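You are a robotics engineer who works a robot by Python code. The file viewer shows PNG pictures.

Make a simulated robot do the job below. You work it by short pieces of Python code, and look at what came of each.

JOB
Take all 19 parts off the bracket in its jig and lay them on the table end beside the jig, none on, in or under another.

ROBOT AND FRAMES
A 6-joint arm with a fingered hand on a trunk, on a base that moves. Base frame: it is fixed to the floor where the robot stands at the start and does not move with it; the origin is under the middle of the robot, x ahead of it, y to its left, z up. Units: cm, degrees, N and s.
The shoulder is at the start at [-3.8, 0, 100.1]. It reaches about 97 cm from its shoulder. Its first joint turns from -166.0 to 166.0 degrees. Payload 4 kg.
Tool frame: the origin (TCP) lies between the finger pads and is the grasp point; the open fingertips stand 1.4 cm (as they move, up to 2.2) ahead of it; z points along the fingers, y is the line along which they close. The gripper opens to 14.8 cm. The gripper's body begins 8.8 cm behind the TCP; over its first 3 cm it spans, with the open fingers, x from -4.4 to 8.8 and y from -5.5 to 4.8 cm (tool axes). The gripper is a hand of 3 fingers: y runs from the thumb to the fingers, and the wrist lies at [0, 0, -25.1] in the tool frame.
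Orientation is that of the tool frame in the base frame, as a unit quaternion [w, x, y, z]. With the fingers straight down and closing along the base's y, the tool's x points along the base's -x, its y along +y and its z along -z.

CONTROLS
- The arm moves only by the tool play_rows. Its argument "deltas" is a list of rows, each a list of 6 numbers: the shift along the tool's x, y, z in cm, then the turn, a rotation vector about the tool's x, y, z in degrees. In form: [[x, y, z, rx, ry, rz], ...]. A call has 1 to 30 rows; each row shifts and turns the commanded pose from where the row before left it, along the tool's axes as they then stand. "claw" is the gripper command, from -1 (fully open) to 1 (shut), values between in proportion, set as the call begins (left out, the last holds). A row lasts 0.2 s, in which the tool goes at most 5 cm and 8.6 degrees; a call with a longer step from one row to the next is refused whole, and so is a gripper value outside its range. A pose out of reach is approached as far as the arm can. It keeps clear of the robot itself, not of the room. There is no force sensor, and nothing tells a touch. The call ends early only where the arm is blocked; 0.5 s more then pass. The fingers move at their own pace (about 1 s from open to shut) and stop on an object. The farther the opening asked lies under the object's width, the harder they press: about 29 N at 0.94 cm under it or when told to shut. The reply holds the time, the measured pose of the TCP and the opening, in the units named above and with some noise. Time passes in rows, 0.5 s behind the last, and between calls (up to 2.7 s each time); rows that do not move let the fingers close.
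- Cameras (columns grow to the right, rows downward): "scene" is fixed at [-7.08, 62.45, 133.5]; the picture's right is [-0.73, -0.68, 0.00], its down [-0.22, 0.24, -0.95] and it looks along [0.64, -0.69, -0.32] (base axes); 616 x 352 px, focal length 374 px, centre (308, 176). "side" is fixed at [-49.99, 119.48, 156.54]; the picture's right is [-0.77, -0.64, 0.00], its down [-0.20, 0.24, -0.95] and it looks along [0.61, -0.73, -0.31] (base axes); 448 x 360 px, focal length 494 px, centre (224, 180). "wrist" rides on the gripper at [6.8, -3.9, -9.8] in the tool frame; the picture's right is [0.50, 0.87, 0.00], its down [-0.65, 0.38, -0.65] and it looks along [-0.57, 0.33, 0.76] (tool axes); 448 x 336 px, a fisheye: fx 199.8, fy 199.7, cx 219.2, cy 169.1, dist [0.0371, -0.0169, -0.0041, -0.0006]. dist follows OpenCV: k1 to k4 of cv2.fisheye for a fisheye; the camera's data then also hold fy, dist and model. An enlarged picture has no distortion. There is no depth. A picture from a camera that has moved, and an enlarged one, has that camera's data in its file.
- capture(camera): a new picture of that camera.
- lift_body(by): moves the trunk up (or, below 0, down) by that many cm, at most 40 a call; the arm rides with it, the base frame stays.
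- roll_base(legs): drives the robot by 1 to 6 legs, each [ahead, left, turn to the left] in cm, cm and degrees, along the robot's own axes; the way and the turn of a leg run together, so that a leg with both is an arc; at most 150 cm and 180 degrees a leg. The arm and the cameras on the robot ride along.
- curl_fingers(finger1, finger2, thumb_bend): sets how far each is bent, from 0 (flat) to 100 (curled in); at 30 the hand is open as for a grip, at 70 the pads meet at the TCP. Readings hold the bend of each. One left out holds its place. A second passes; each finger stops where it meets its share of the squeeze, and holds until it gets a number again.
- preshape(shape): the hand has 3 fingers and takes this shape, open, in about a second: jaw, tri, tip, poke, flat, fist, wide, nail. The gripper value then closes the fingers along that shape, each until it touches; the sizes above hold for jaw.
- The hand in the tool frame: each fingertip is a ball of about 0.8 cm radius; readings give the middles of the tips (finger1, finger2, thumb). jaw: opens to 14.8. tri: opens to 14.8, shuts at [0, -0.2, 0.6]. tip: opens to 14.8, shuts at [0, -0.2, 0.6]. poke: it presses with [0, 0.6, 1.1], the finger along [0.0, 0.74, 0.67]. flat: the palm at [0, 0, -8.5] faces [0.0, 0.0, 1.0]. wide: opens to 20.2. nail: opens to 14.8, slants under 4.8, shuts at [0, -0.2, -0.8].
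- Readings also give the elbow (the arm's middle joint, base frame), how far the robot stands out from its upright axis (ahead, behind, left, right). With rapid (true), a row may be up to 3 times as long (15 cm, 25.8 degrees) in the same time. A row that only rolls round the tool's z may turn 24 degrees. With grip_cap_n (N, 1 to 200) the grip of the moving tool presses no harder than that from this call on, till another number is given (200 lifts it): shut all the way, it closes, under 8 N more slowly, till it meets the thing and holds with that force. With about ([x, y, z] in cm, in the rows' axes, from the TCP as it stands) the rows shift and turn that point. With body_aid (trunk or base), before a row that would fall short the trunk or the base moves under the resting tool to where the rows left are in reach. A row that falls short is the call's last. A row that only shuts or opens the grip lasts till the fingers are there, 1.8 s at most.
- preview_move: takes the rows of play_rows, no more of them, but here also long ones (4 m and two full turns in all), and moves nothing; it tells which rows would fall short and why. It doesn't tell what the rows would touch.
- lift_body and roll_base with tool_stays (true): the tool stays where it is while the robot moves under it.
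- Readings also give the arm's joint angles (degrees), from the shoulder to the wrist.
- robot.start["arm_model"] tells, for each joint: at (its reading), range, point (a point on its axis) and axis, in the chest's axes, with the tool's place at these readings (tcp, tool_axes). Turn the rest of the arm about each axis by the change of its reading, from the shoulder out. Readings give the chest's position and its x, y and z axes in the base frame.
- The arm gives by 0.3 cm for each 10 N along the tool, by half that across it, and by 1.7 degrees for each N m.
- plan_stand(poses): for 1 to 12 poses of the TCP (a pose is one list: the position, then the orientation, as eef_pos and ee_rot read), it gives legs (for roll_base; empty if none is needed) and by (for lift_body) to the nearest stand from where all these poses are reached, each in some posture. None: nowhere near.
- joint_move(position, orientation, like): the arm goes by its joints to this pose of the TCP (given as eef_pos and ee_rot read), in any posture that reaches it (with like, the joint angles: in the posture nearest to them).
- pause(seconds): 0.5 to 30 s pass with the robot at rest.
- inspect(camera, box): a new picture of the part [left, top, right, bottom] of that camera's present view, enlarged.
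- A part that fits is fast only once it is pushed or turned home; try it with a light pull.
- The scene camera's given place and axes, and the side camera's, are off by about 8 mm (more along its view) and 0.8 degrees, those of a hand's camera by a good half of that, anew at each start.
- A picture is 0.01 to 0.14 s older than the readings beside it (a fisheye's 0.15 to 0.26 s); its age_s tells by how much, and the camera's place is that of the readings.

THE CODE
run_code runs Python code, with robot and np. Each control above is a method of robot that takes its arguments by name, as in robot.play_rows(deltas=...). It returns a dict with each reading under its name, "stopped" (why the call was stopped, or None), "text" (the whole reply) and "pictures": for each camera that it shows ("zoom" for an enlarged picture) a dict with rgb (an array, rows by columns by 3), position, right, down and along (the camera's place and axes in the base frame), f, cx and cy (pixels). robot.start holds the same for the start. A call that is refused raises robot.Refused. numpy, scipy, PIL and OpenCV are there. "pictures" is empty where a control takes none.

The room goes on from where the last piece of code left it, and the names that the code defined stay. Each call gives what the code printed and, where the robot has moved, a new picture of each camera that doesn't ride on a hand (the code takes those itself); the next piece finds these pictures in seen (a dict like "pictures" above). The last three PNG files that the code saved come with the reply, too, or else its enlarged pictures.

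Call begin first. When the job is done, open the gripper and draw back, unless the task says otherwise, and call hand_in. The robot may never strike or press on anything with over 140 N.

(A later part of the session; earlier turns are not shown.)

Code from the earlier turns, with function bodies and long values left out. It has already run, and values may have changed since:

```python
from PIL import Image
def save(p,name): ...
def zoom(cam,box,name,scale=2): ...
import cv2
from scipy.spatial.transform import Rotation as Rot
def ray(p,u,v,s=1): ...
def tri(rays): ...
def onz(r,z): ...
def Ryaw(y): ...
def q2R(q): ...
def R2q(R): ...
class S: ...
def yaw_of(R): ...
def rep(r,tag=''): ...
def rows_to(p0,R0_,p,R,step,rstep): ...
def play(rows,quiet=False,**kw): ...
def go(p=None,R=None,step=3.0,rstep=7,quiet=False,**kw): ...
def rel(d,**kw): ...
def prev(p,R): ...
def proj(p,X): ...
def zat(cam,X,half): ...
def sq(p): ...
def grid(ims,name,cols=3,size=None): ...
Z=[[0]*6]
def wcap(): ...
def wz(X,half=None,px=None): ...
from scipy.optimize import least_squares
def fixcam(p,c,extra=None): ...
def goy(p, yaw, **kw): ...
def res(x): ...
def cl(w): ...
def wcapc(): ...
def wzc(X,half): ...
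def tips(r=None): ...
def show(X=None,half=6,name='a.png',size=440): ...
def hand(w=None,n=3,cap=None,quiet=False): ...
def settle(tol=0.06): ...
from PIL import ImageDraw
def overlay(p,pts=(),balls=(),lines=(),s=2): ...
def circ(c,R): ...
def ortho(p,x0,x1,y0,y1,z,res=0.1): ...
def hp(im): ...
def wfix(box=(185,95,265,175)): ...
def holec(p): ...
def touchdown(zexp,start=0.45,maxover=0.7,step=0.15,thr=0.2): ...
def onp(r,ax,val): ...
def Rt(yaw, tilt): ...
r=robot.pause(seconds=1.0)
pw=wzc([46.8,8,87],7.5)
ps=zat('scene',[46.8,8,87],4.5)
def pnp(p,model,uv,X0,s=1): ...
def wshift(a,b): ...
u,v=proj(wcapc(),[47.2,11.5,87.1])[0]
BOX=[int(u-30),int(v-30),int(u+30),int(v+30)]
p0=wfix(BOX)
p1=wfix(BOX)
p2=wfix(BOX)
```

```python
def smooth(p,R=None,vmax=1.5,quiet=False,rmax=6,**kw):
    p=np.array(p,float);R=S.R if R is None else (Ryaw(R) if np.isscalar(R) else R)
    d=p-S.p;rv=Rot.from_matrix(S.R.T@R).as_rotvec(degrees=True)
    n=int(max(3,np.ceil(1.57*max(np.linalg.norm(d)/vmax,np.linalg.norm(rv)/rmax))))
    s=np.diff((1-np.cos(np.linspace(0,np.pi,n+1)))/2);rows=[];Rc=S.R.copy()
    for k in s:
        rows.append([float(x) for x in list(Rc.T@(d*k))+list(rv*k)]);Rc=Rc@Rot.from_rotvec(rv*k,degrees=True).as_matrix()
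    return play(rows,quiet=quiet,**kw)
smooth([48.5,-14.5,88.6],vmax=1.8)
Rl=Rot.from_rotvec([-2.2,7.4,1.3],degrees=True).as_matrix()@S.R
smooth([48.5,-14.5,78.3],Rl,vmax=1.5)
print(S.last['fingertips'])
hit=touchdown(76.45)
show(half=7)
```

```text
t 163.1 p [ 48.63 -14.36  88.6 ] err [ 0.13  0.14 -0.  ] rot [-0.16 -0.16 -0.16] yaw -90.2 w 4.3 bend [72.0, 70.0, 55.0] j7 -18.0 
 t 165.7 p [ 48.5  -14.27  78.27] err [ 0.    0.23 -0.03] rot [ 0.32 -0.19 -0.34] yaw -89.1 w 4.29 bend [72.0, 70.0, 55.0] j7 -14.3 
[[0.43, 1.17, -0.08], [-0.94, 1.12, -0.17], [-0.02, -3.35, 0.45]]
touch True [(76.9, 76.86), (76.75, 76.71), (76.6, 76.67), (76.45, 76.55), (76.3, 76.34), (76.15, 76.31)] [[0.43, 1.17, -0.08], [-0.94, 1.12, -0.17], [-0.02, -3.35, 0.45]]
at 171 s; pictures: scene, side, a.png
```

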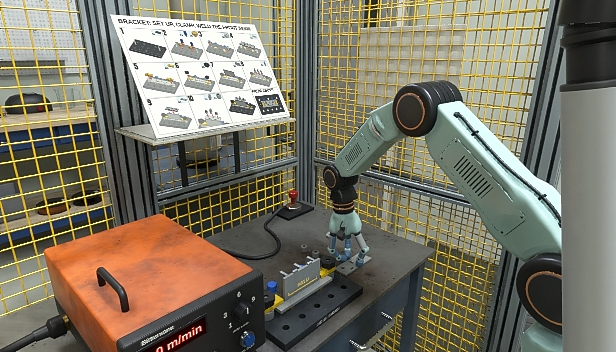

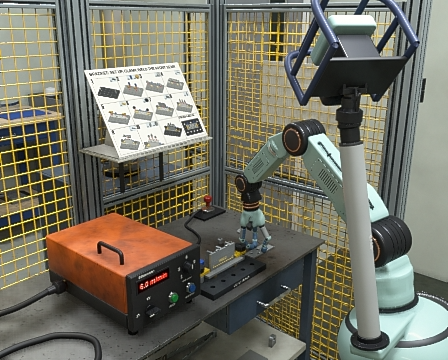

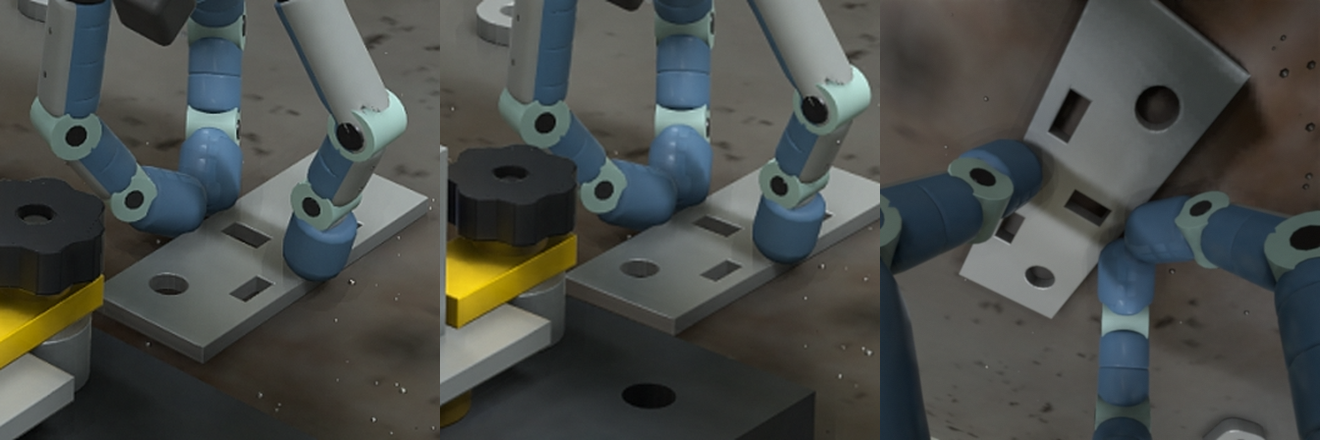

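```python
play([[0]*6]+rows_to(S.p,S.R,S.p+[0,0,0.7],S.R,0.18,5)+Z*2,claw=cl(7.6));print(S.last['fingertips'])
rel([0,0,3],step=1);show([47.2,-14.5,75.5],half=8,name='b.png')
go([48,-10,92],Ryaw(-90));S.yaw=-90
LV=[]
for p,y in (([47.4,9,91],-120),([48,8,91],-210),([47.4,7,91],-240)):
    goy(p,y,claw=cl(9));S.last=robot.pause(seconds=0.6);LV.append(wzc([47.3,8,83],8))
grid([v['rgb'] for v in LV]+[sq(zat('scene',[47,8,83],8)),sq(zat('side',[47,8,83],8)),sq(zat('scene',[47,12,83],4))],'a.png',size=448)
```

```text
t 173.5 p [ 48.44 -14.44  77.01] err [-0.06  0.06  0.02] rot [ 0.48 -0.18 -0.27] yaw -89.0 w 7.57 bend [50.0, 49.0, 49.0] j7 -14.4 
[[3.84, 2.23, 0.62], [-3.99, 2.25, 0.66], [-0.03, -4.61, 0.6]]
 t 174.6 p [ 48.49 -14.48  80.05] err [-0.01  0.02  0.06] rot [ 0.24 -0.1  -0.26] yaw -89.1 w 7.62 bend [50.0, 49.0, 49.0] j7 -14.5 
 t 176.0 p [48.19 -9.8  91.93] err [ 0.19  0.2  -0.07] rot [-0.16 -0.   -0.16] yaw -90.2 w 7.62 bend [50.0, 49.0, 49.0] j7 -12.2 
 t 177.8 p [47.51  8.92 91.05] err [ 0.11 -0.08  0.05] rot [ 0.02 -0.26 -0.16] yaw -120.2 w 8.99 bend [46.0, 46.0, 46.0] j7 42.2 
 t 181.2 p [48.06  8.09 91.22] err [0.06 0.09 0.22] rot [ 0.11 -0.03 -0.02] yaw 150.0 w 8.99 bend [46.0, 46.0, 46.0] j7 130.7 
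 t 182.9 p [47.43  7.17 90.94] err [ 0.03  0.17 -0.06] rot [ 0.04 -0.16 -0.  ] yaw 120.0 w 8.99 bend [46.0, 46.0, 46.0] j7 159.5
at 184 s; pictures: scene, side, b.png, a.png
```

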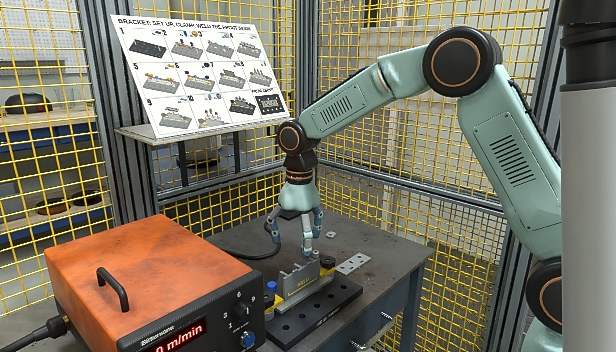

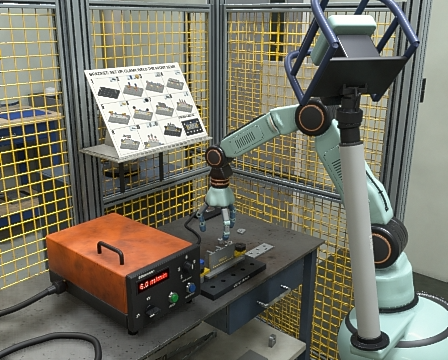

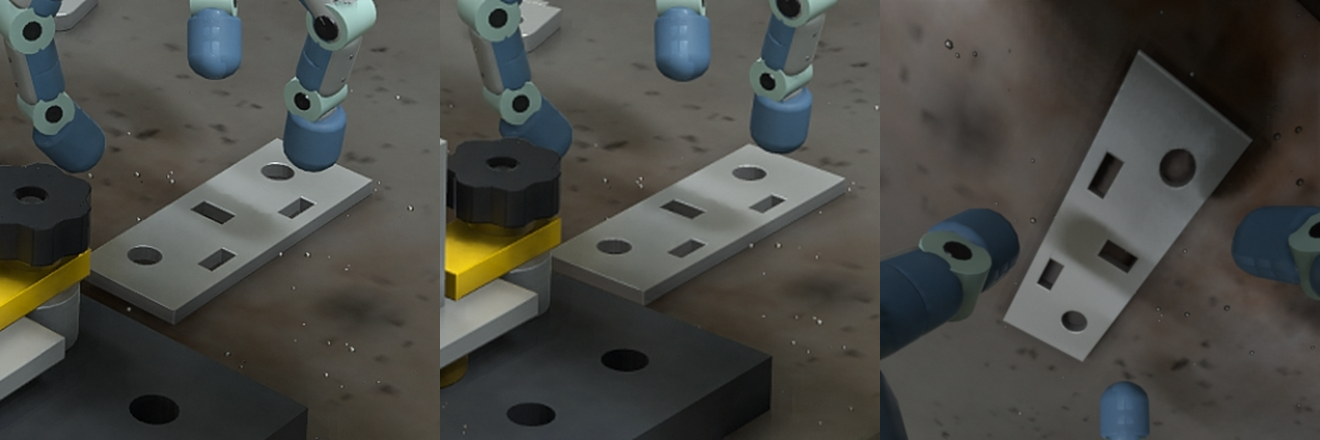

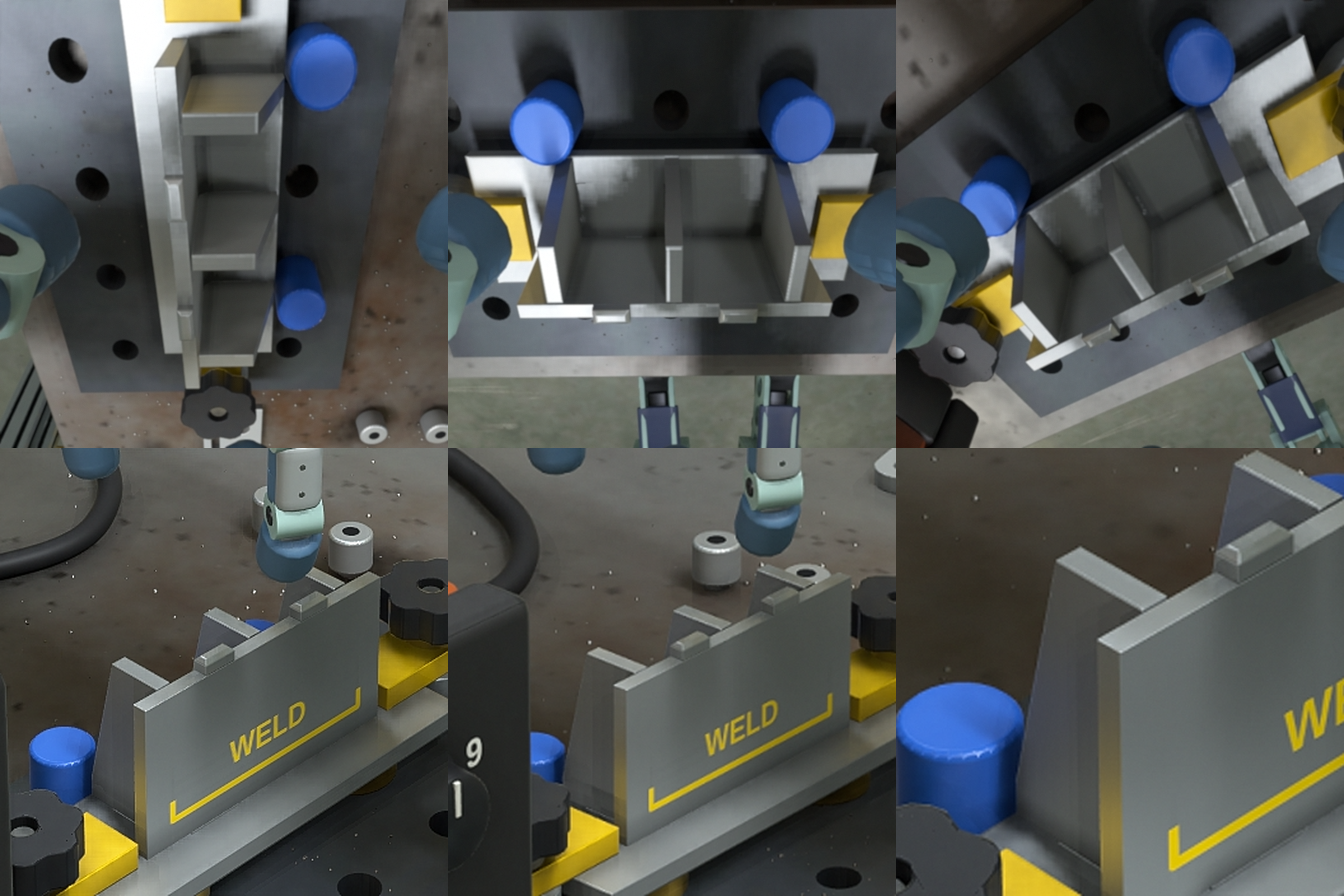

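```python
def T3(*a):
    return tri([ray(LV[i],u-448*i,v) for i,u,v in a])
print('ribL top back L',T3((0,259,114),(1,539,247),(2,1012,308)))
print('ribM top back L',T3((0,258,254),(1,667,246),(2,1110,253)))
print('ribR top back L',T3((0,255,355),(1,793,246),(2,1228,186)))
print('web top FL',T3((0,155,68),(1,518,318),(2,1036,370)))
print('pinL',T3((0,324,71),(1,542,130),(2,990,207)),'pinR',T3((0,302,309),(1,804,128),(2,1202,68)))
for n,uv in dict(rLa=(539,247),rLb=(555,247),rLf=(546,303),rMa=(667,246),rMb=(683,246),rMf=(667,303),rRa=(793,246),rRb=(810,246),rRf=(785,303),wBL=(518,304),wFL=(518,318),wBR=(832,303),wFR=(830,317)).items():
    print(n,onz(ray(LV[1],uv[0]-448,uv[1]),85.2))
print(onz(ray(LV[1],667-448,160),79.17),onz(ray(LV[1],679-448,160),79.17))
```

```text
ribL top back L (array([48.13, 12.79, 85.25]), array([0.07, 0.06, 0.02]))
ribM top back L (array([48.15,  8.35, 85.3 ]), array([0.11, 0.07, 0.04]))
ribR top back L (array([48.12,  3.9 , 85.32]), array([0.07, 0.09, 0.07]))
web top FL (array([45.24, 14.03, 85.24]), array([0.05, 0.11, 0.1 ]))
pinL (array([50.7 , 13.1 , 80.45]), array([0.07, 0.05, 0.05])) pinR (array([50.65,  3.04, 80.64]), array([0.06, 0.04, 0.04]))
rLa [48.05 12.79 85.2 ]
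rLb [48.04 12.23 85.2 ]
rLf [45.79 12.94 85.2 ]
rMa [48.03  8.31 85.2 ]
rMb [48.02  7.76 85.2 ]
rMf [45.73  8.34 85.2 ]
rRa [47.98  3.91 85.2 ]
rRb [47.97  3.31 85.2 ]
rRf [45.67  3.84 85.2 ]
wBL [45.76 14.01 85.2 ]
wFL [45.13 14.14 85.2 ]
wBR [45.65  2.04 85.2 ]
wFR [45.02  1.99 85.2 ]
[49.12  8.27 79.17] [49.11  7.76 79.17]
at 184 s; pictures: none, as the robot has not moved
```

```python
def Rw(ax,a): return Rot.from_euler(ax,a,degrees=True).as_matrix()
Rrib=Rw('y',20)@Ryaw(-30);print(Rrib[:,2])
goy([48.2,3.58,91],-30,claw=cl(2.2))
go([48.2,3.58,88],Rrib,rstep=5)
def servo(p,tol=0.06,n=2):
    # aim so that the measured TCP lands on p
    p=np.array(p,float)
    for i in range(n):
        r=play(Z*2,quiet=True);e=p-np.array(r['eef_pos'])
        if np.abs(e).max()<tol: break
        go(S.p+np.clip(e,-0.25,0.25)*0.8,quiet=True)
    r=play(Z*2,quiet=True);print('at',r['eef_pos'],'want',p)
go([48.2,3.58,86.6],step=0.7);settle()
show(half=4,name='b.png')
go([48.2,3.58,84.92],step=0.5);settle();rep(S.last);print(tips())
show(half=4)
```

```text
[-0.34  0.   -0.94]
 t 186.7 p [47.85  5.41 91.14] err [0.05 0.12 0.14] rot [ 0.15 -0.06  0.28] yaw -134.7 w 2.17 bend [64.0, 64.0, 64.0] j7 51.7 
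 t 190.0 p [48.17  3.75 90.98] err [-0.03  0.17 -0.02] rot [-0.05  0.25  0.2 ] yaw -29.8 w 2.17 bend [64.0, 64.0, 64.0] j7 -55.3 
 t 191.1 p [48.2   3.68 88.08] err [0.   0.1  0.08] rot [-0.12  0.16 -0.22] yaw -28.7 w 2.16 bend [64.0, 64.0, 64.0] j7 -56.3 
 t 191.9 p [48.29  3.63 86.66] err [0.09 0.05 0.06] rot [-0.02  0.03 -0.13] yaw -28.6 w 2.16 bend [64.0, 64.0, 64.0] j7 -56.3 
 t 193.4 p [48.22  3.79 85.07] err [0.02 0.21 0.15] rot [-0.02  0.03 -0.13] yaw -28.6 w 2.16 bend [64.0, 64.0, 64.0] j7 -56.3 
 t 193.9 p [48.22  3.79 85.09] err [0.02 0.21 0.17] rot [-0.02  0.03 -0.13] yaw -28.6 w 2.16 bend [64.0, 64.0, 64.0] j7 -56.3 
[[47.18  5.46 84.85]
 [49.92  3.77 83.85]
 [47.12  2.12 84.87]]
at 194 s; pictures: scene, side, b.png, a.png
```

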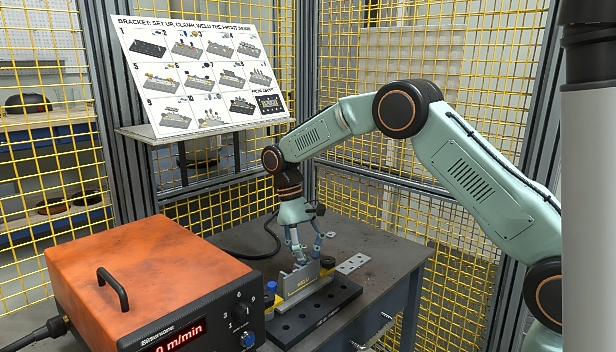

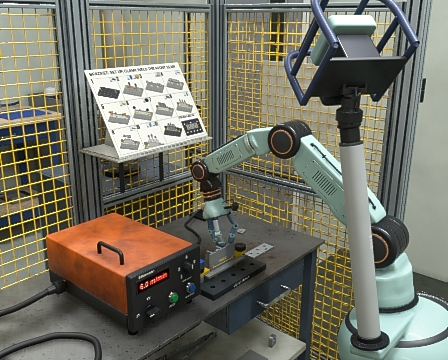

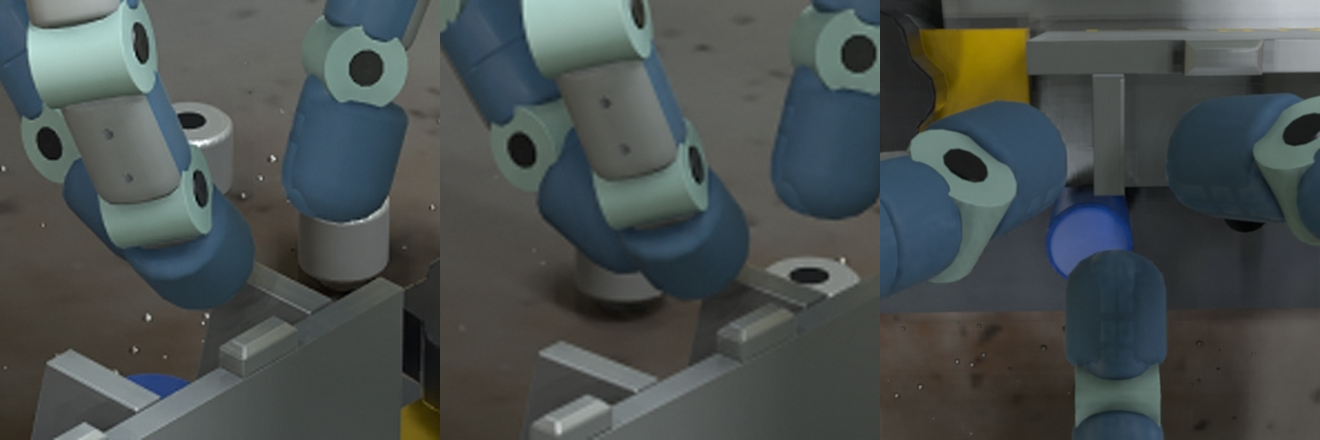

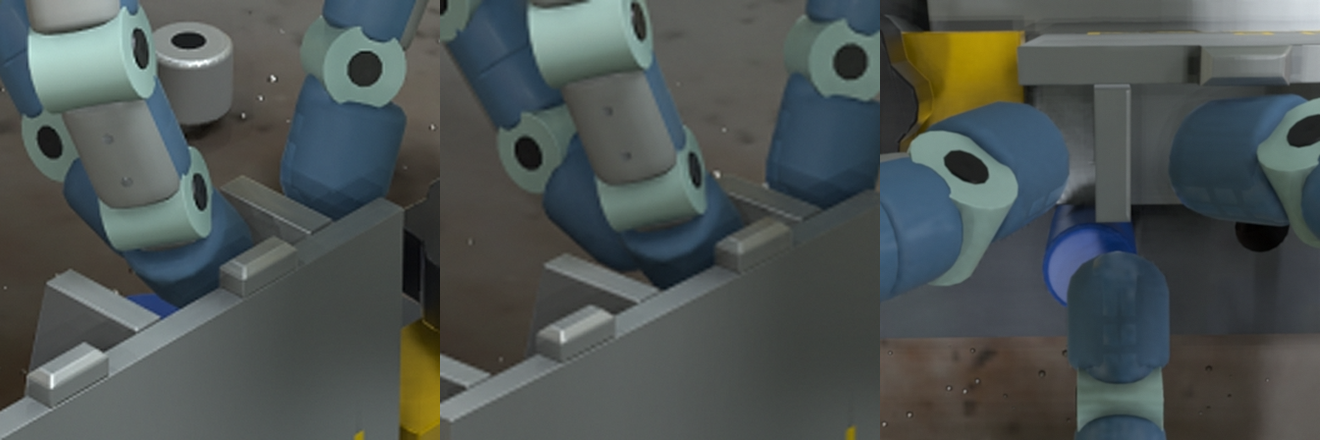

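```python
servo([48.2,3.62,84.9])
hand(None,n=6,cap=12)
show(half=4,name='b.png')
rel([0,0,0.4],step=0.2);print(S.last['fingertips'])
rel([0,0,1.0],step=0.3);print(S.last['fingertips'])
show(half=4)
```

```text
at [48.18, 3.37, 84.91] want [48.2   3.62 84.9 ]
 t 198.5 p [48.15  3.6  84.85] err [0.05 0.19 0.03] rot [-0.19 -0.16 -0.1 ] yaw -28.6 w 0.61 bend [69.0, 71.0, 68.0] j7 -56.4 
tips tool [[0.75, 0.49, 0.53], [-0.62, 0.43, 0.44], [-0.05, -0.9, 0.48]]
tips world [[47.59, 4.4, 84.49], [48.71, 3.66, 84.18], [47.6, 2.8, 84.54]]
 t 199.3 p [48.19  3.5  85.34] err [0.09 0.09 0.12] rot [-0.05 -0.08 -0.12] yaw -28.6 w 0.62 bend [69.0, 71.0, 68.0] j7 -56.4 
[[0.75, 0.49, 0.53], [-0.62, 0.43, 0.44], [-0.05, -0.9, 0.48]]
 t 200.4 p [48.17  3.58 86.28] err [0.07 0.17 0.06] rot [-0.05 -0.08 -0.12] yaw -28.6 w 0.52 bend [69.0, 71.0, 68.0] j7 -56.4 
[[0.75, 0.49, 0.53], [-0.52, 0.33, 0.31], [-0.05, -0.9, 0.48]]
at 200 s; pictures: scene, side, b.png, a.png
```

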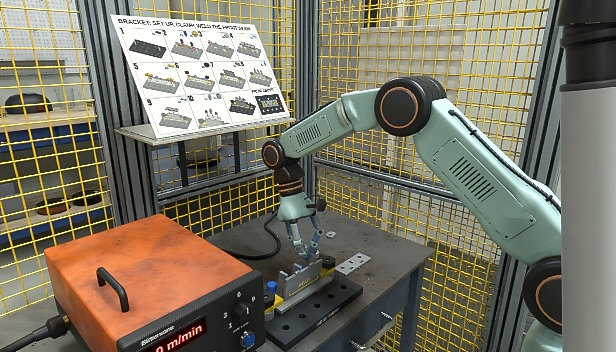

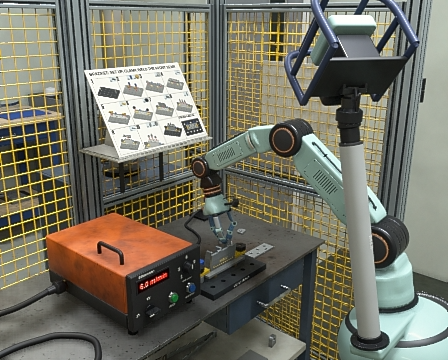

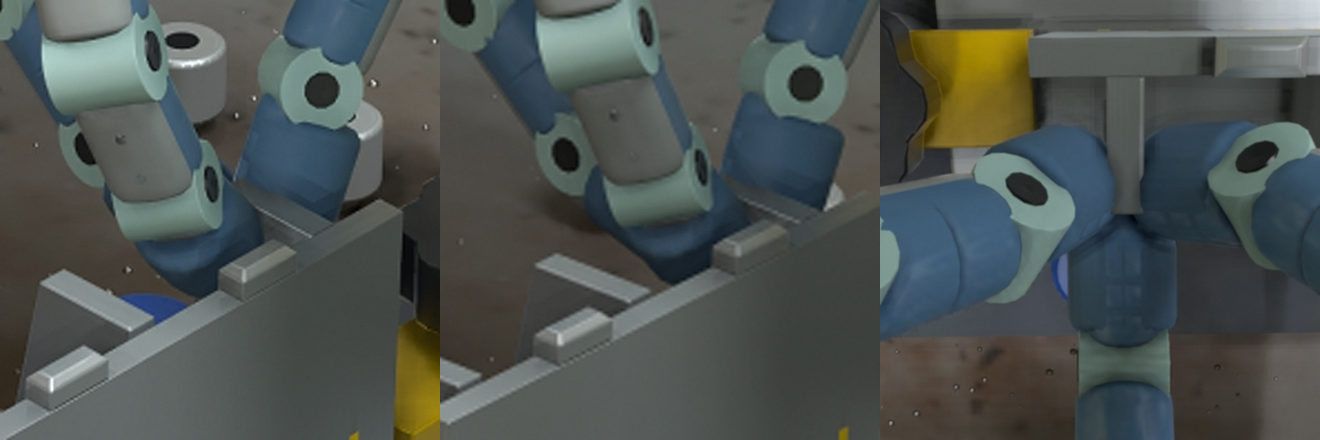

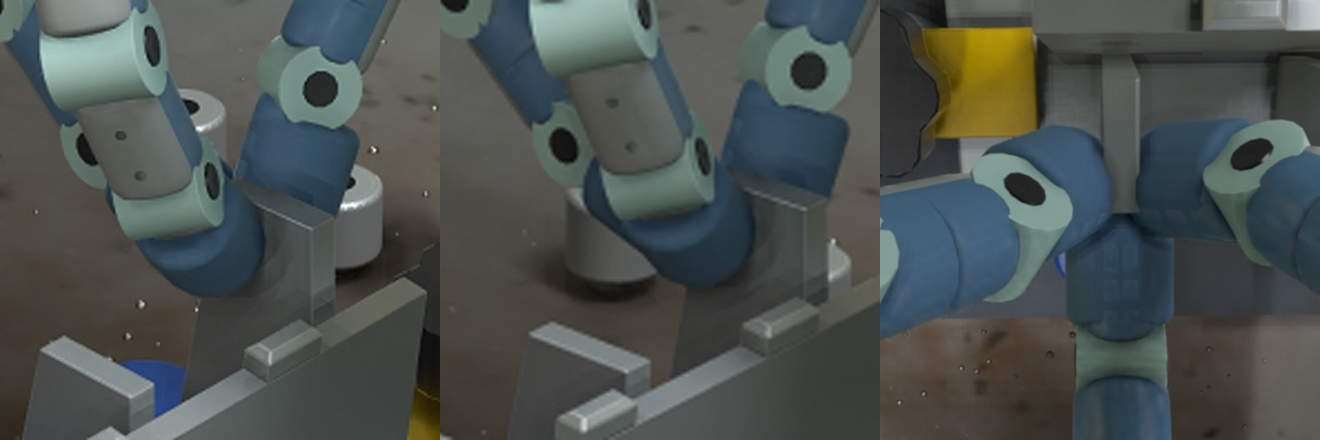

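```python
rel([0,0,1.0],step=0.5,quiet=True);smooth(S.p+[0.4,0,6.5],vmax=1.5)
Rlay=Rw('x',-60)@Rrib
print(prev([53.5,-31.5,78.5],Rlay))
smooth([53.5,-27,90],vmax=3)
smooth([53.5,-31.3,83],Rlay,vmax=2,rmax=7);print(S.last['text'])
show(S.p+[-1,-2,-1.5],half=7)
```

```text
t 203.0 p [48.47  3.44 93.78] err [-0.03  0.03  0.06] rot [-0.16 -0.05 -0.1 ] yaw -28.6 w 0.56 bend [70.0, 71.0, 68.0] j7 -56.3 
every row is in reach
fingertips at the last pose, as now bent (base frame): [[52.9, -31.3, 77.8], [53.9, -31.9, 78.3], [52.9, -32.1, 79.1]]
 t 206.9 p [ 53.45 -26.67  90.1 ] err [-0.05  0.33  0.1 ] rot [-0.16 -0.05 -0.1 ] yaw -28.6 w 0.57 bend [70.0, 71.0, 68.0] j7 -84.2 
 t 210.2 p [ 53.41 -31.28  82.94] err [-0.09  0.02 -0.06] rot [ 0.15 -0.15  0.03] yaw -58.7 w 0.52 bend [70.0, 71.0, 68.0] j7 -35.6 
t: 210.2
eef_pos: [53.41, -31.28, 82.94]
ee_rot: [-0.017, 0.305, 0.802, -0.513]
gripper_width: 0.52
shape: jaw
bend: [70.0, 71.0, 68.0]
fingertips: [[0.87, 0.35, 0.52], [-0.46, 0.2, 0.42], [-0.06, -0.95, 0.48]]
joint angles: [9.4, 56.0, 0.0, 57.0, -57.8, 83.6, -35.6]
elbow: [31.6, -5.26, 111.02]
joints allow a turn about the tool's z of: [200.0, -130.0]
trunk travel left (down, up): [-15.0, 16.7]
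robot x, y, heading: [-0.29, -0.02, 0.1]
stands out: [68.2, 31.6, 35.8, 33.3]
chest position: [-6.72, -0.04, 100.67]
chest axes: [[0.9806, 0.0, -0.196], [0.0, 1.0, 0.0], [0.196, 0.0, 0.9806]]
at 210 s; pictures: scene, side, a.png
```

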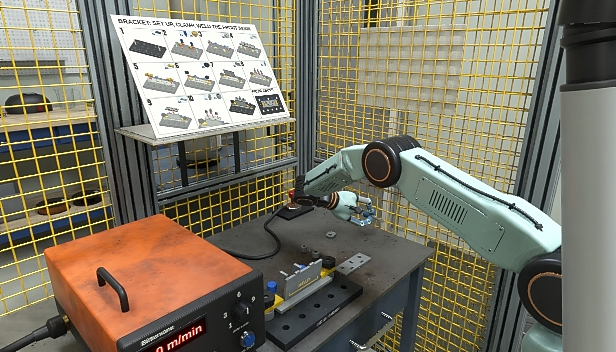

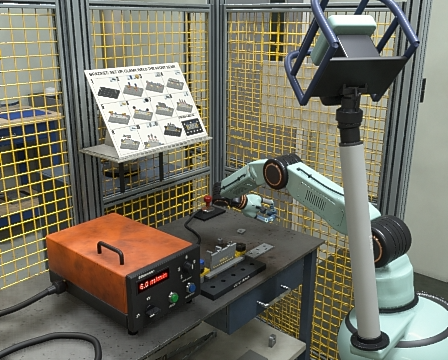

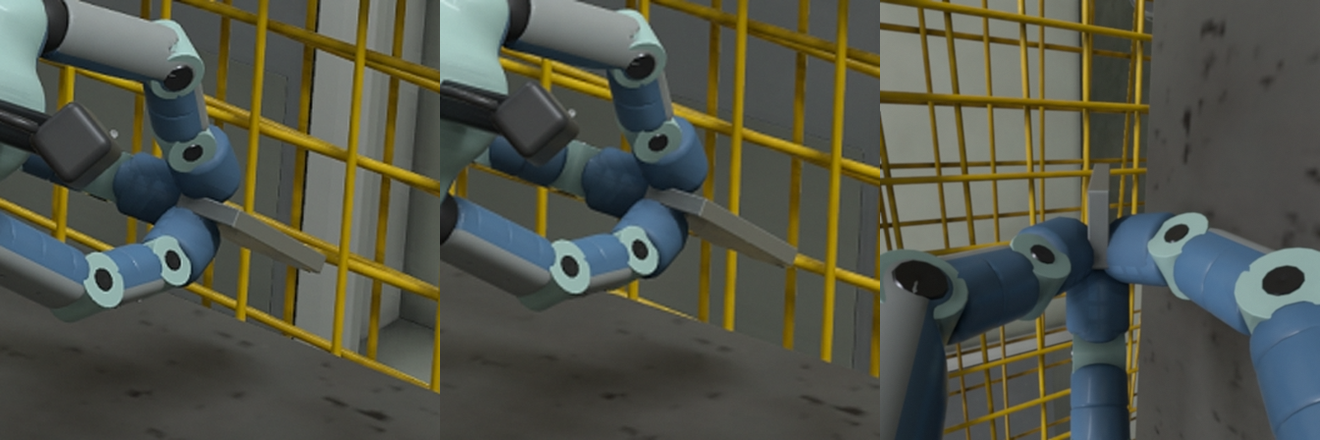

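```python
go([53.5,-30.5,80.5],step=1)
hit=touchdown(78.5,maxover=0.5)
show(S.p+[-1,-2,-1.5],half=5)
```

```text
t 211.3 p [ 53.48 -30.5   80.48] err [-0.02  0.   -0.02] rot [ 0.15 -0.15  0.03] yaw -58.7 w 0.52 bend [70.0, 71.0, 68.0] j7 -33.5 
touch False [(78.95, 79.09), (78.8, 78.88), (78.65, 78.76), (78.5, 78.56), (78.35, 78.49), (78.2, 78.35), (78.05, 78.22), (77.9, 78.05)] [[0.81, 0.5, 0.45], [-0.49, 0.28, 0.47], [0.03, -0.89, 0.47]]
at 222 s; pictures: scene, side, a.png
```

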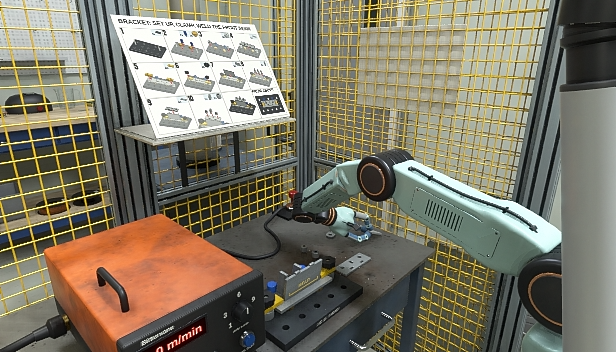

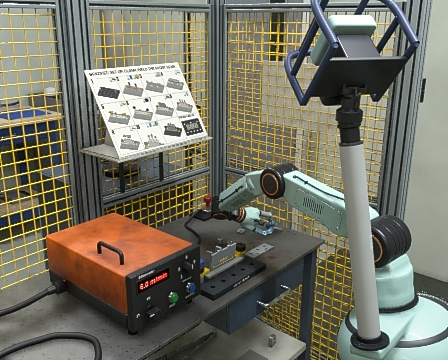

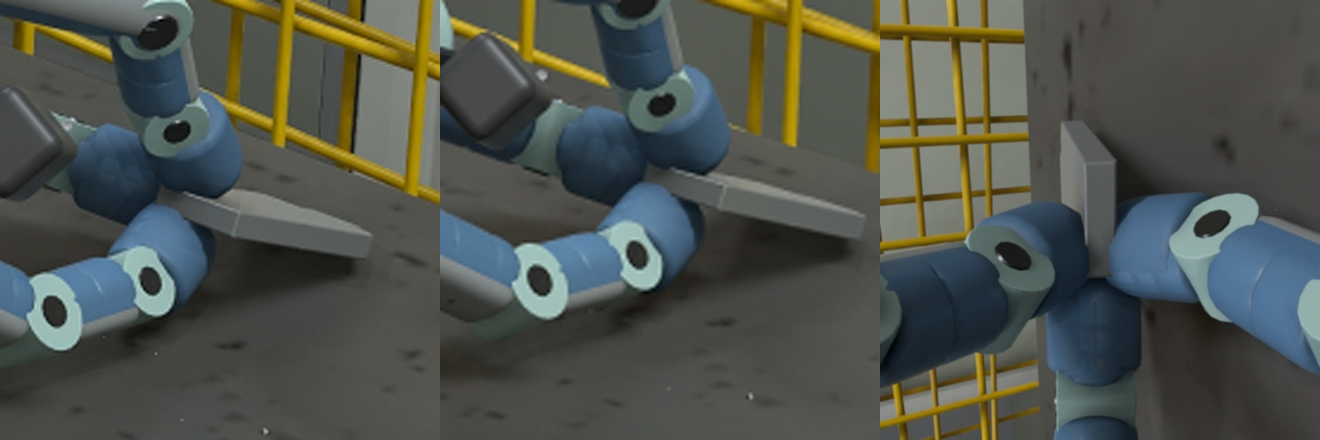

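```python
hand(1.6,n=3)
ims=[sq(zat('scene',[52.5,-33,76.5],5)),wzc([52.5,-33,76.5],5)['rgb']]
go(S.p+[0.3,1.8,0.15],step=0.25,claw=cl(2.2))
ims+=[sq(zat('scene',[52.5,-33,76.5],5)),wzc([52.5,-33,76.5],5)['rgb']]
grid(ims,'a.png',cols=2)
```

```text
t 223.3 p [ 53.42 -30.46  78.03] err [-0.08  0.04  0.13] rot [ 0.3  -0.19  0.06] yaw -58.5 w 1.44 bend [66.0, 69.0, 66.0] j7 -32.3 
tips tool [[1.44, 0.8, 0.5], [-0.87, 0.56, 0.51], [0.01, -1.36, 0.47]]
tips world [[52.46, -29.9, 76.72], [54.22, -31.15, 77.57], [52.61, -31.23, 78.94]]
 t 225.2 p [ 53.87 -28.74  78.15] err [ 0.07 -0.04  0.1 ] rot [ 0.3  -0.19  0.06] yaw -58.5 w 2.28 bend [64.0, 64.0, 64.0] j7 -31.8
at 225 s; pictures: scene, side, a.png
```

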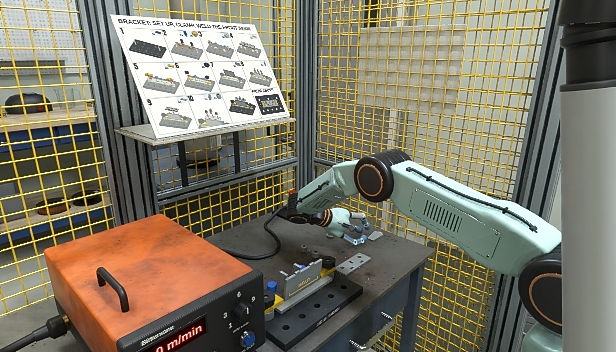

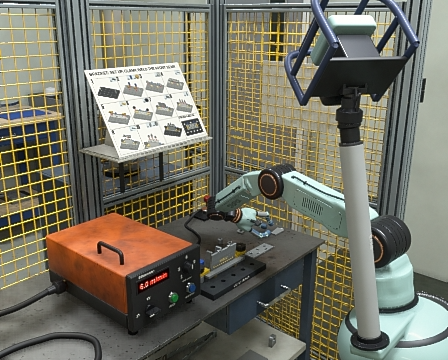

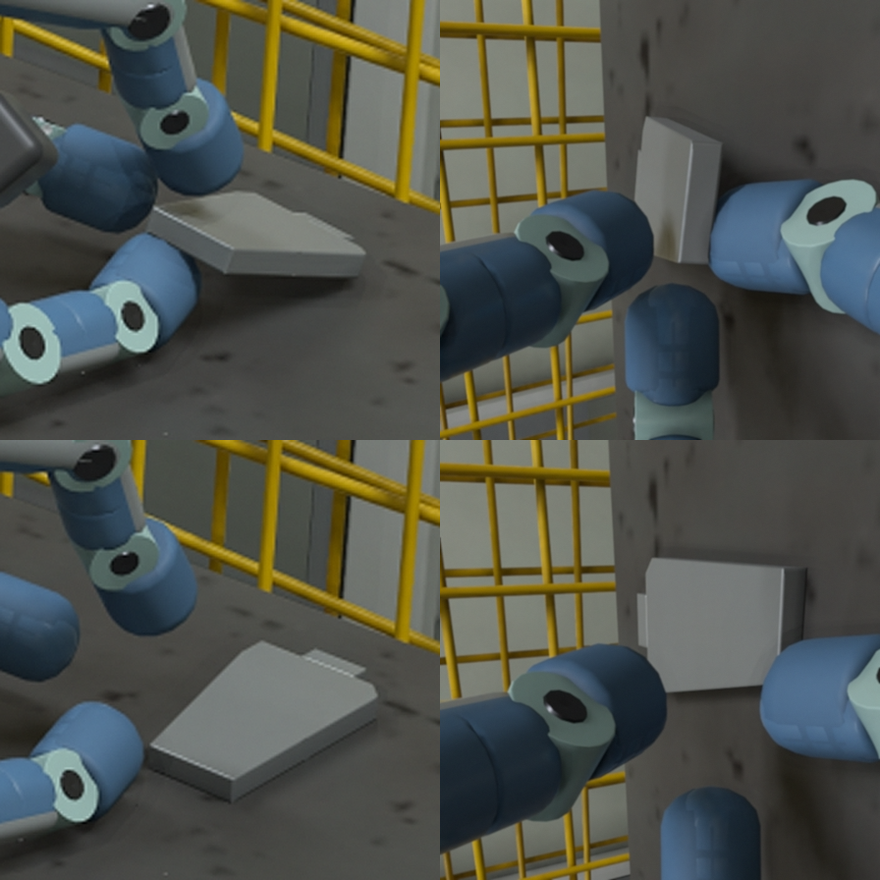

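```python
def rib_pick(y):
    smooth([48.2,y,90],Rrib,vmax=3,claw=cl(2.2))
    go([48.2,y,86.8],step=1.0,quiet=True);settle()
    go([48.2,y-0.05,84.85],step=0.5,quiet=True);settle();rep(S.last)
    a=wzc(S.p,4)['rgb']
    hand(None,n=6,cap=12)
    b=wzc(S.p,4)['rgb']
    rel([0,0,0.4],step=0.2,quiet=True)
    rel([0,0,1.0],step=0.3);print(S.last['fingertips'])
    grid([a,b,wzc(S.p,4)['rgb'],sq(zat('scene',S.p-[1,0,2],6))],'a.png',cols=2)
rel([0,1,4],step=1.5,quiet=True)
smooth([52,-22,92],Rrib,vmax=3,rmax=7)
rib_pick(8.05)
```

```text
t 229.2 p [ 52.16 -21.94  92.07] err [0.16 0.06 0.07] rot [-0.12 -0.04  0.11] yaw -28.4 w 2.28 bend [64.0, 64.0, 64.0] j7 -80.4 
 t 232.8 p [48.15  8.2  90.12] err [-0.05  0.15  0.12] rot [-0.09  0.07  0.11] yaw -28.4 w 2.28 bend [64.0, 64.0, 64.0] j7 -52.0 
 t 236.0 p [48.21  8.07 84.86] err [0.01 0.07 0.01] rot [-0.09  0.07  0.11] yaw -28.4 w 2.28 bend [64.0, 64.0, 64.0] j7 -52.5 
 t 238.2 p [48.25  8.08 84.84] err [ 0.05  0.08 -0.01] rot [ 0.15 -0.    0.21] yaw -28.3 w 0.65 bend [70.0, 71.0, 68.0] j7 -52.5 
tips tool [[0.67, 0.53, 0.52], [-0.48, 0.27, 0.42], [-0.06, -0.97, 0.49]]
tips world [[47.77, 8.87, 84.46], [48.62, 8.08, 84.26], [47.68, 7.21, 84.53]]
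 t 240.3 p [48.38  8.11 86.4 ] err [0.18 0.11 0.15] rot [0.04 0.03 0.23] yaw -28.2 w 0.67 bend [70.0, 72.0, 68.0] j7 -52.4 
[[0.84, 0.54, 0.49], [-0.53, 0.18, 0.45], [-0.06, -0.97, 0.49]]
at 240 s; pictures: scene, side, a.png
```

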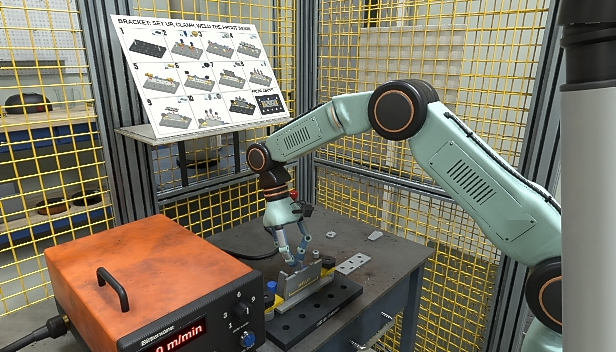

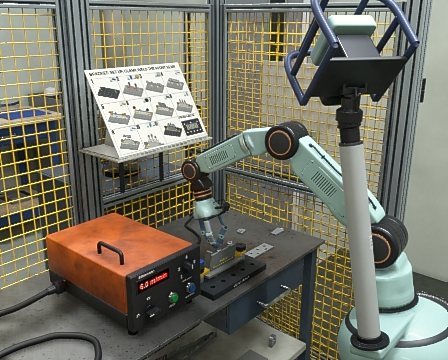

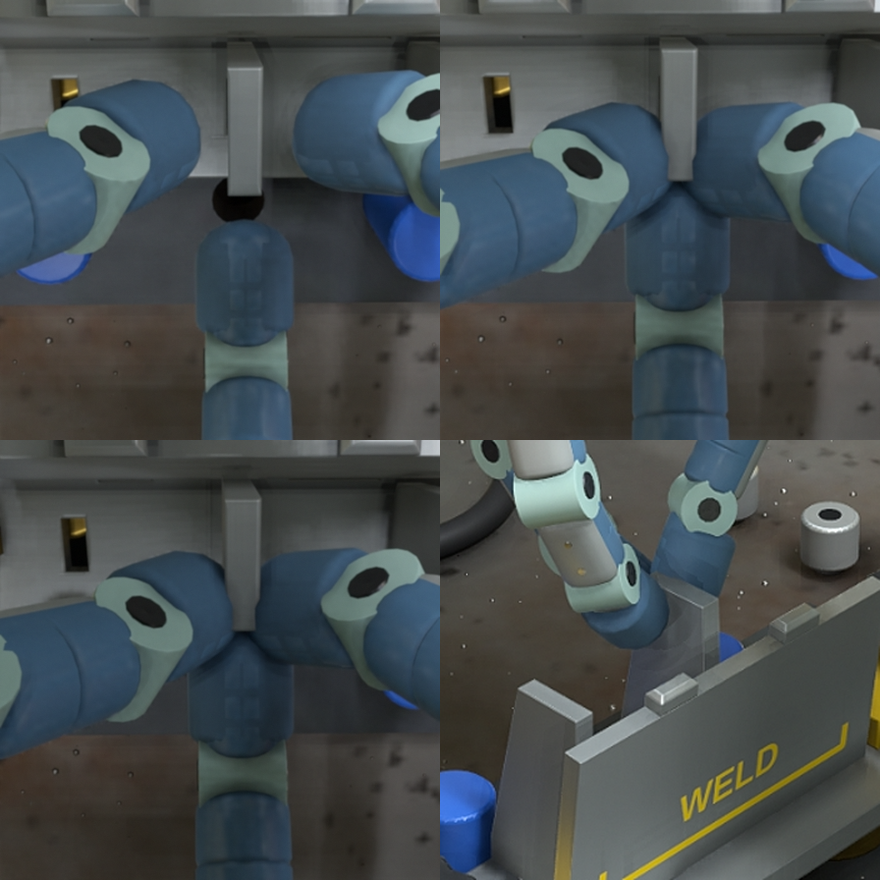

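```python
def rib_lay(x):
    rel([0,0,1.0],step=0.5,quiet=True);smooth(S.p+[0.4,0,6.5],vmax=1.5,quiet=True)
    smooth([x,-27,90],vmax=3,quiet=True)
    smooth([x,-30.3,83],Rlay,vmax=2,rmax=7)
    smooth([x,-30.3,79],vmax=1,quiet=True);go([x,-30.3,77.95],step=0.2);settle()
    C=[x-1,-33,76.5]
    ims=[sq(zat('scene',C,6)),wzc(C,6)['rgb']]
    hand(1.6,n=3,quiet=True)
    go(S.p+[0.3,1.8,0.15],step=0.25,claw=cl(2.2))
    rel([0,1,4],step=1.5,quiet=True);settle()
    ims+=[sq(zat('scene',C,8)),wzc(C,8)['rgb']]
    grid(ims,'b.png',cols=2)
rib_lay(48.3)
```

```text
t 250.7 p [ 48.28 -30.18  83.11] err [-0.02  0.12  0.11] rot [ 0.18 -0.12 -0.12] yaw -58.7 w 0.63 bend [70.0, 72.0, 68.0] j7 -27.0 
 t 254.3 p [ 48.15 -30.17  77.91] err [-0.15  0.13 -0.04] rot [ 0.18 -0.12 -0.12] yaw -58.7 w 0.64 bend [70.0, 72.0, 68.0] j7 -23.6 
 t 258.6 p [ 48.52 -28.27  78.02] err [-0.08  0.23 -0.08] rot [ 0.18 -0.12 -0.12] yaw -58.7 w 2.33 bend [64.0, 64.0, 64.0] j7 -23.1
at 260 s; pictures: scene, side, b.png
```

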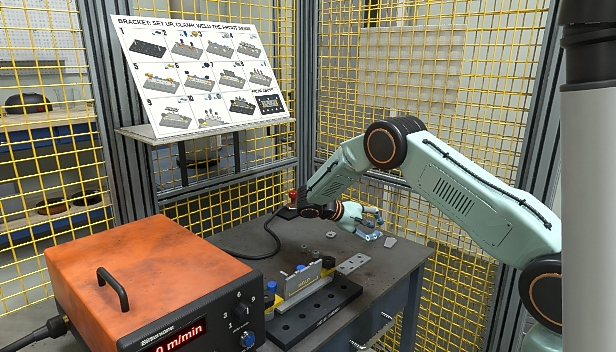

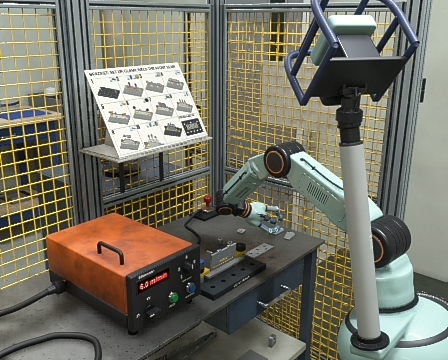

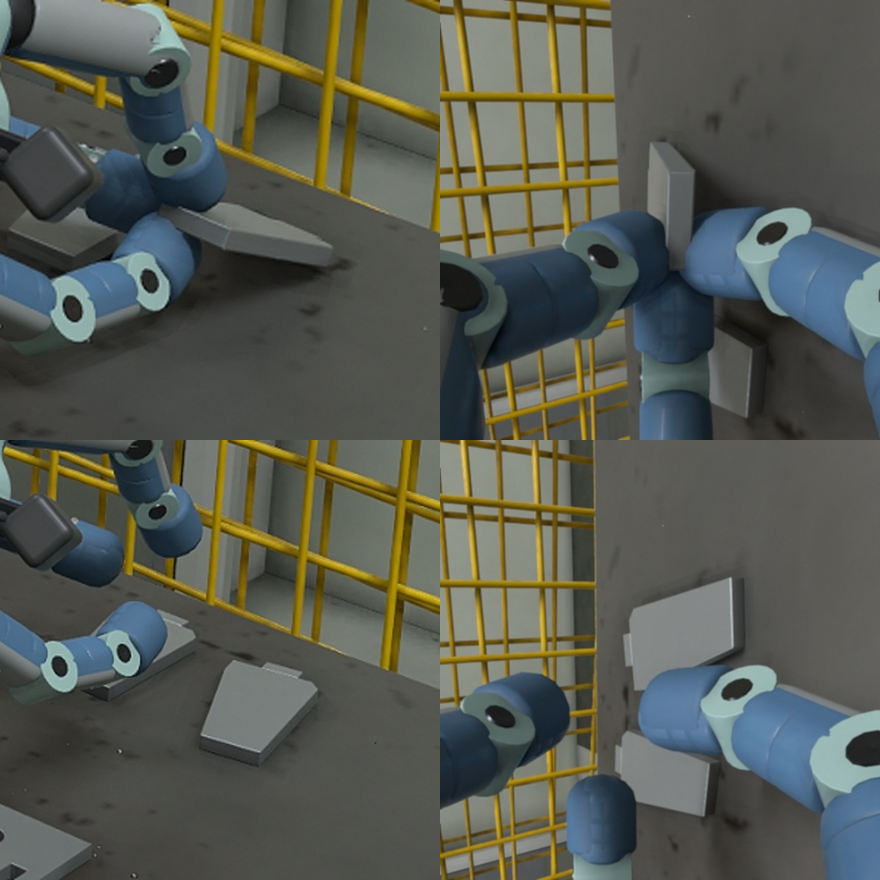

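```python
def tmap(p,name=None,z=75.6,box=(31,72,-42,-3),res=0.05):
    im,ok=ortho(p,*box,z,res);I=Image.fromarray(im);d=ImageDraw.Draw(I)
    for x in range(35,int(box[1])+1,5):
        v=(box[1]-x)/res;d.line([0,v,8,v],fill='cyan');d.text((10,v-5),str(x),fill='cyan')
        for y in range(-40,int(box[3])+1,5):
            u=(box[3]-y)/res;d.line([u-3,v,u+3,v],fill='cyan');d.line([u,v-3,u,v+3],fill='cyan')
    for y in range(-40,int(box[3])+1,5): d.text(((box[3]-y)/res-8,2),str(y),fill='cyan')
    if name:I.save(name)
    return np.array(I)
smooth([52,-22,96],Rrib,vmax=3,rmax=7);S.last=robot.pause(seconds=0.5)
tmap(wcapc(),'b.png')
rib_pick(12.53)
```

```text
t 263.4 p [ 52.03 -21.96  95.94] err [ 0.03  0.04 -0.06] rot [0.29 0.2  0.04] yaw -28.4 w 2.33 bend [64.0, 64.0, 64.0] j7 -81.1 
 t 268.1 p [48.19 12.65 90.06] err [-0.01  0.12  0.06] rot [0.05 0.15 0.08] yaw -28.4 w 2.33 bend [64.0, 64.0, 64.0] j7 -47.9 
 t 271.6 p [48.13 12.65 84.79] err [-0.07  0.17 -0.06] rot [0.05 0.15 0.08] yaw -28.4 w 2.33 bend [64.0, 64.0, 64.0] j7 -48.3 
 t 273.8 p [48.17 12.64 84.77] err [-0.03  0.16 -0.08] rot [-0.03 -0.07 -0.01] yaw -28.5 w 0.55 bend [68.0, 71.0, 69.0] j7 -48.3 
tips tool [[1.04, 0.57, 0.51], [-0.54, 0.4, 0.33], [-0.03, -0.77, 0.46]]
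tips world [[47.42, 13.65, 84.5], [48.69, 12.72, 84.23], [47.68, 11.96, 84.46]]
 t 275.9 p [48.33 12.59 86.31] err [0.13 0.11 0.06] rot [0.02 0.04 0.09] yaw -28.4 w 0.5 bend [69.0, 71.0, 69.0] j7 -48.3 
[[0.96, 0.51, 0.5], [-0.5, 0.28, 0.36], [-0.07, -0.72, 0.46]]
at 276 s; pictures: scene, side, b.png, a.png
```

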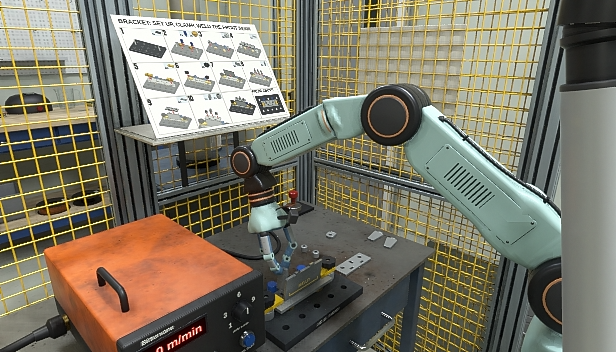

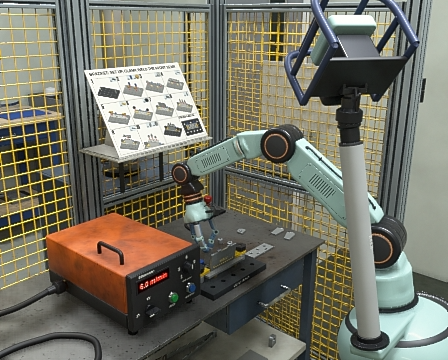

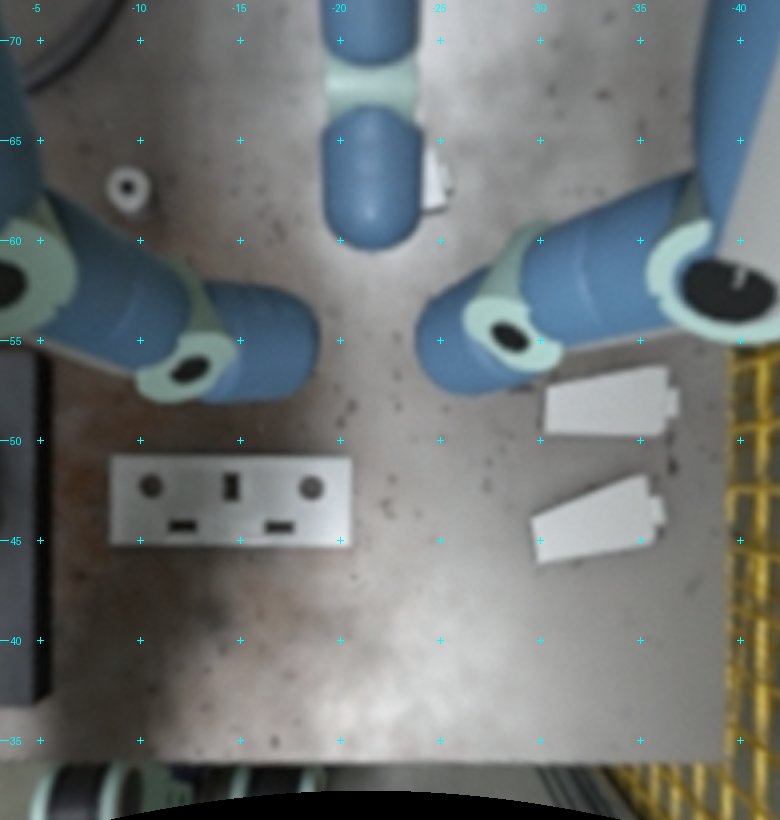

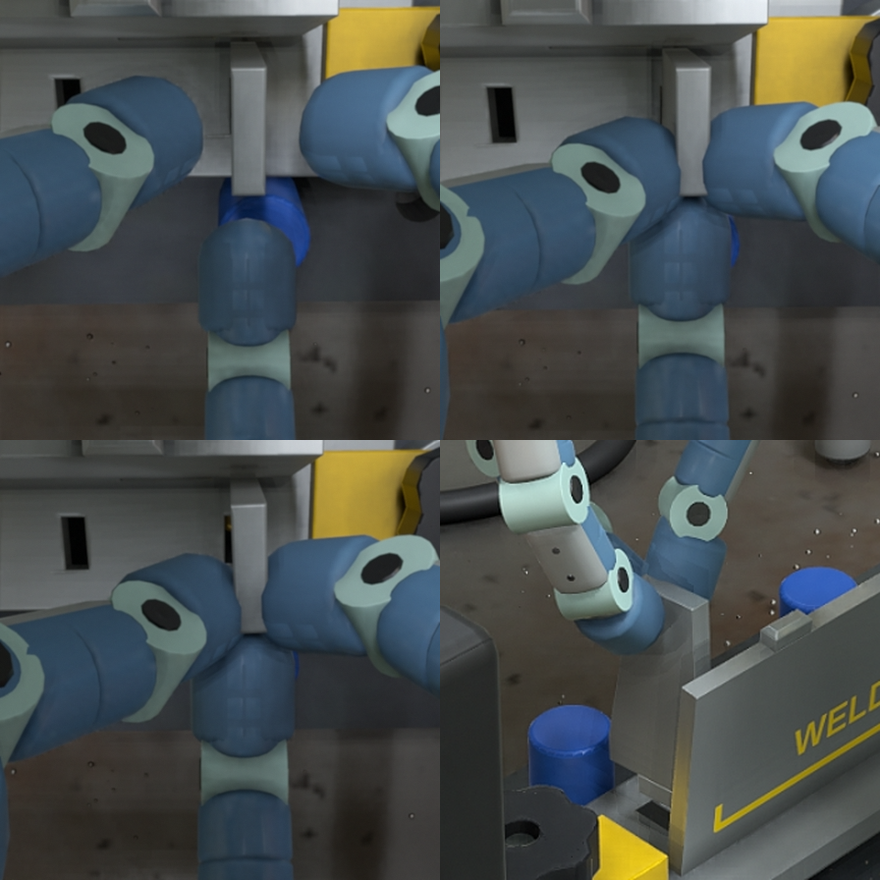

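```python
rib_lay(42.0)
```

```text
t 286.7 p [ 42.05 -30.21  82.81] err [ 0.05  0.09 -0.19] rot [ 0.19 -0.06 -0.03] yaw -58.6 w 0.51 bend [69.0, 71.0, 69.0] j7 -19.0 
 t 290.3 p [ 42.12 -29.98  77.81] err [ 0.12  0.32 -0.14] rot [-0.02  0.16 -0.03] yaw -58.7 w 0.5 bend [69.0, 71.0, 69.0] j7 -14.9 
 t 294.4 p [ 42.3  -28.3   77.98] err [ 0.    0.2  -0.12] rot [0.13 0.18 0.1 ] yaw -58.3 w 2.43 bend [62.0, 65.0, 64.0] j7 -14.5
at 296 s; pictures: scene, side, b.png
```

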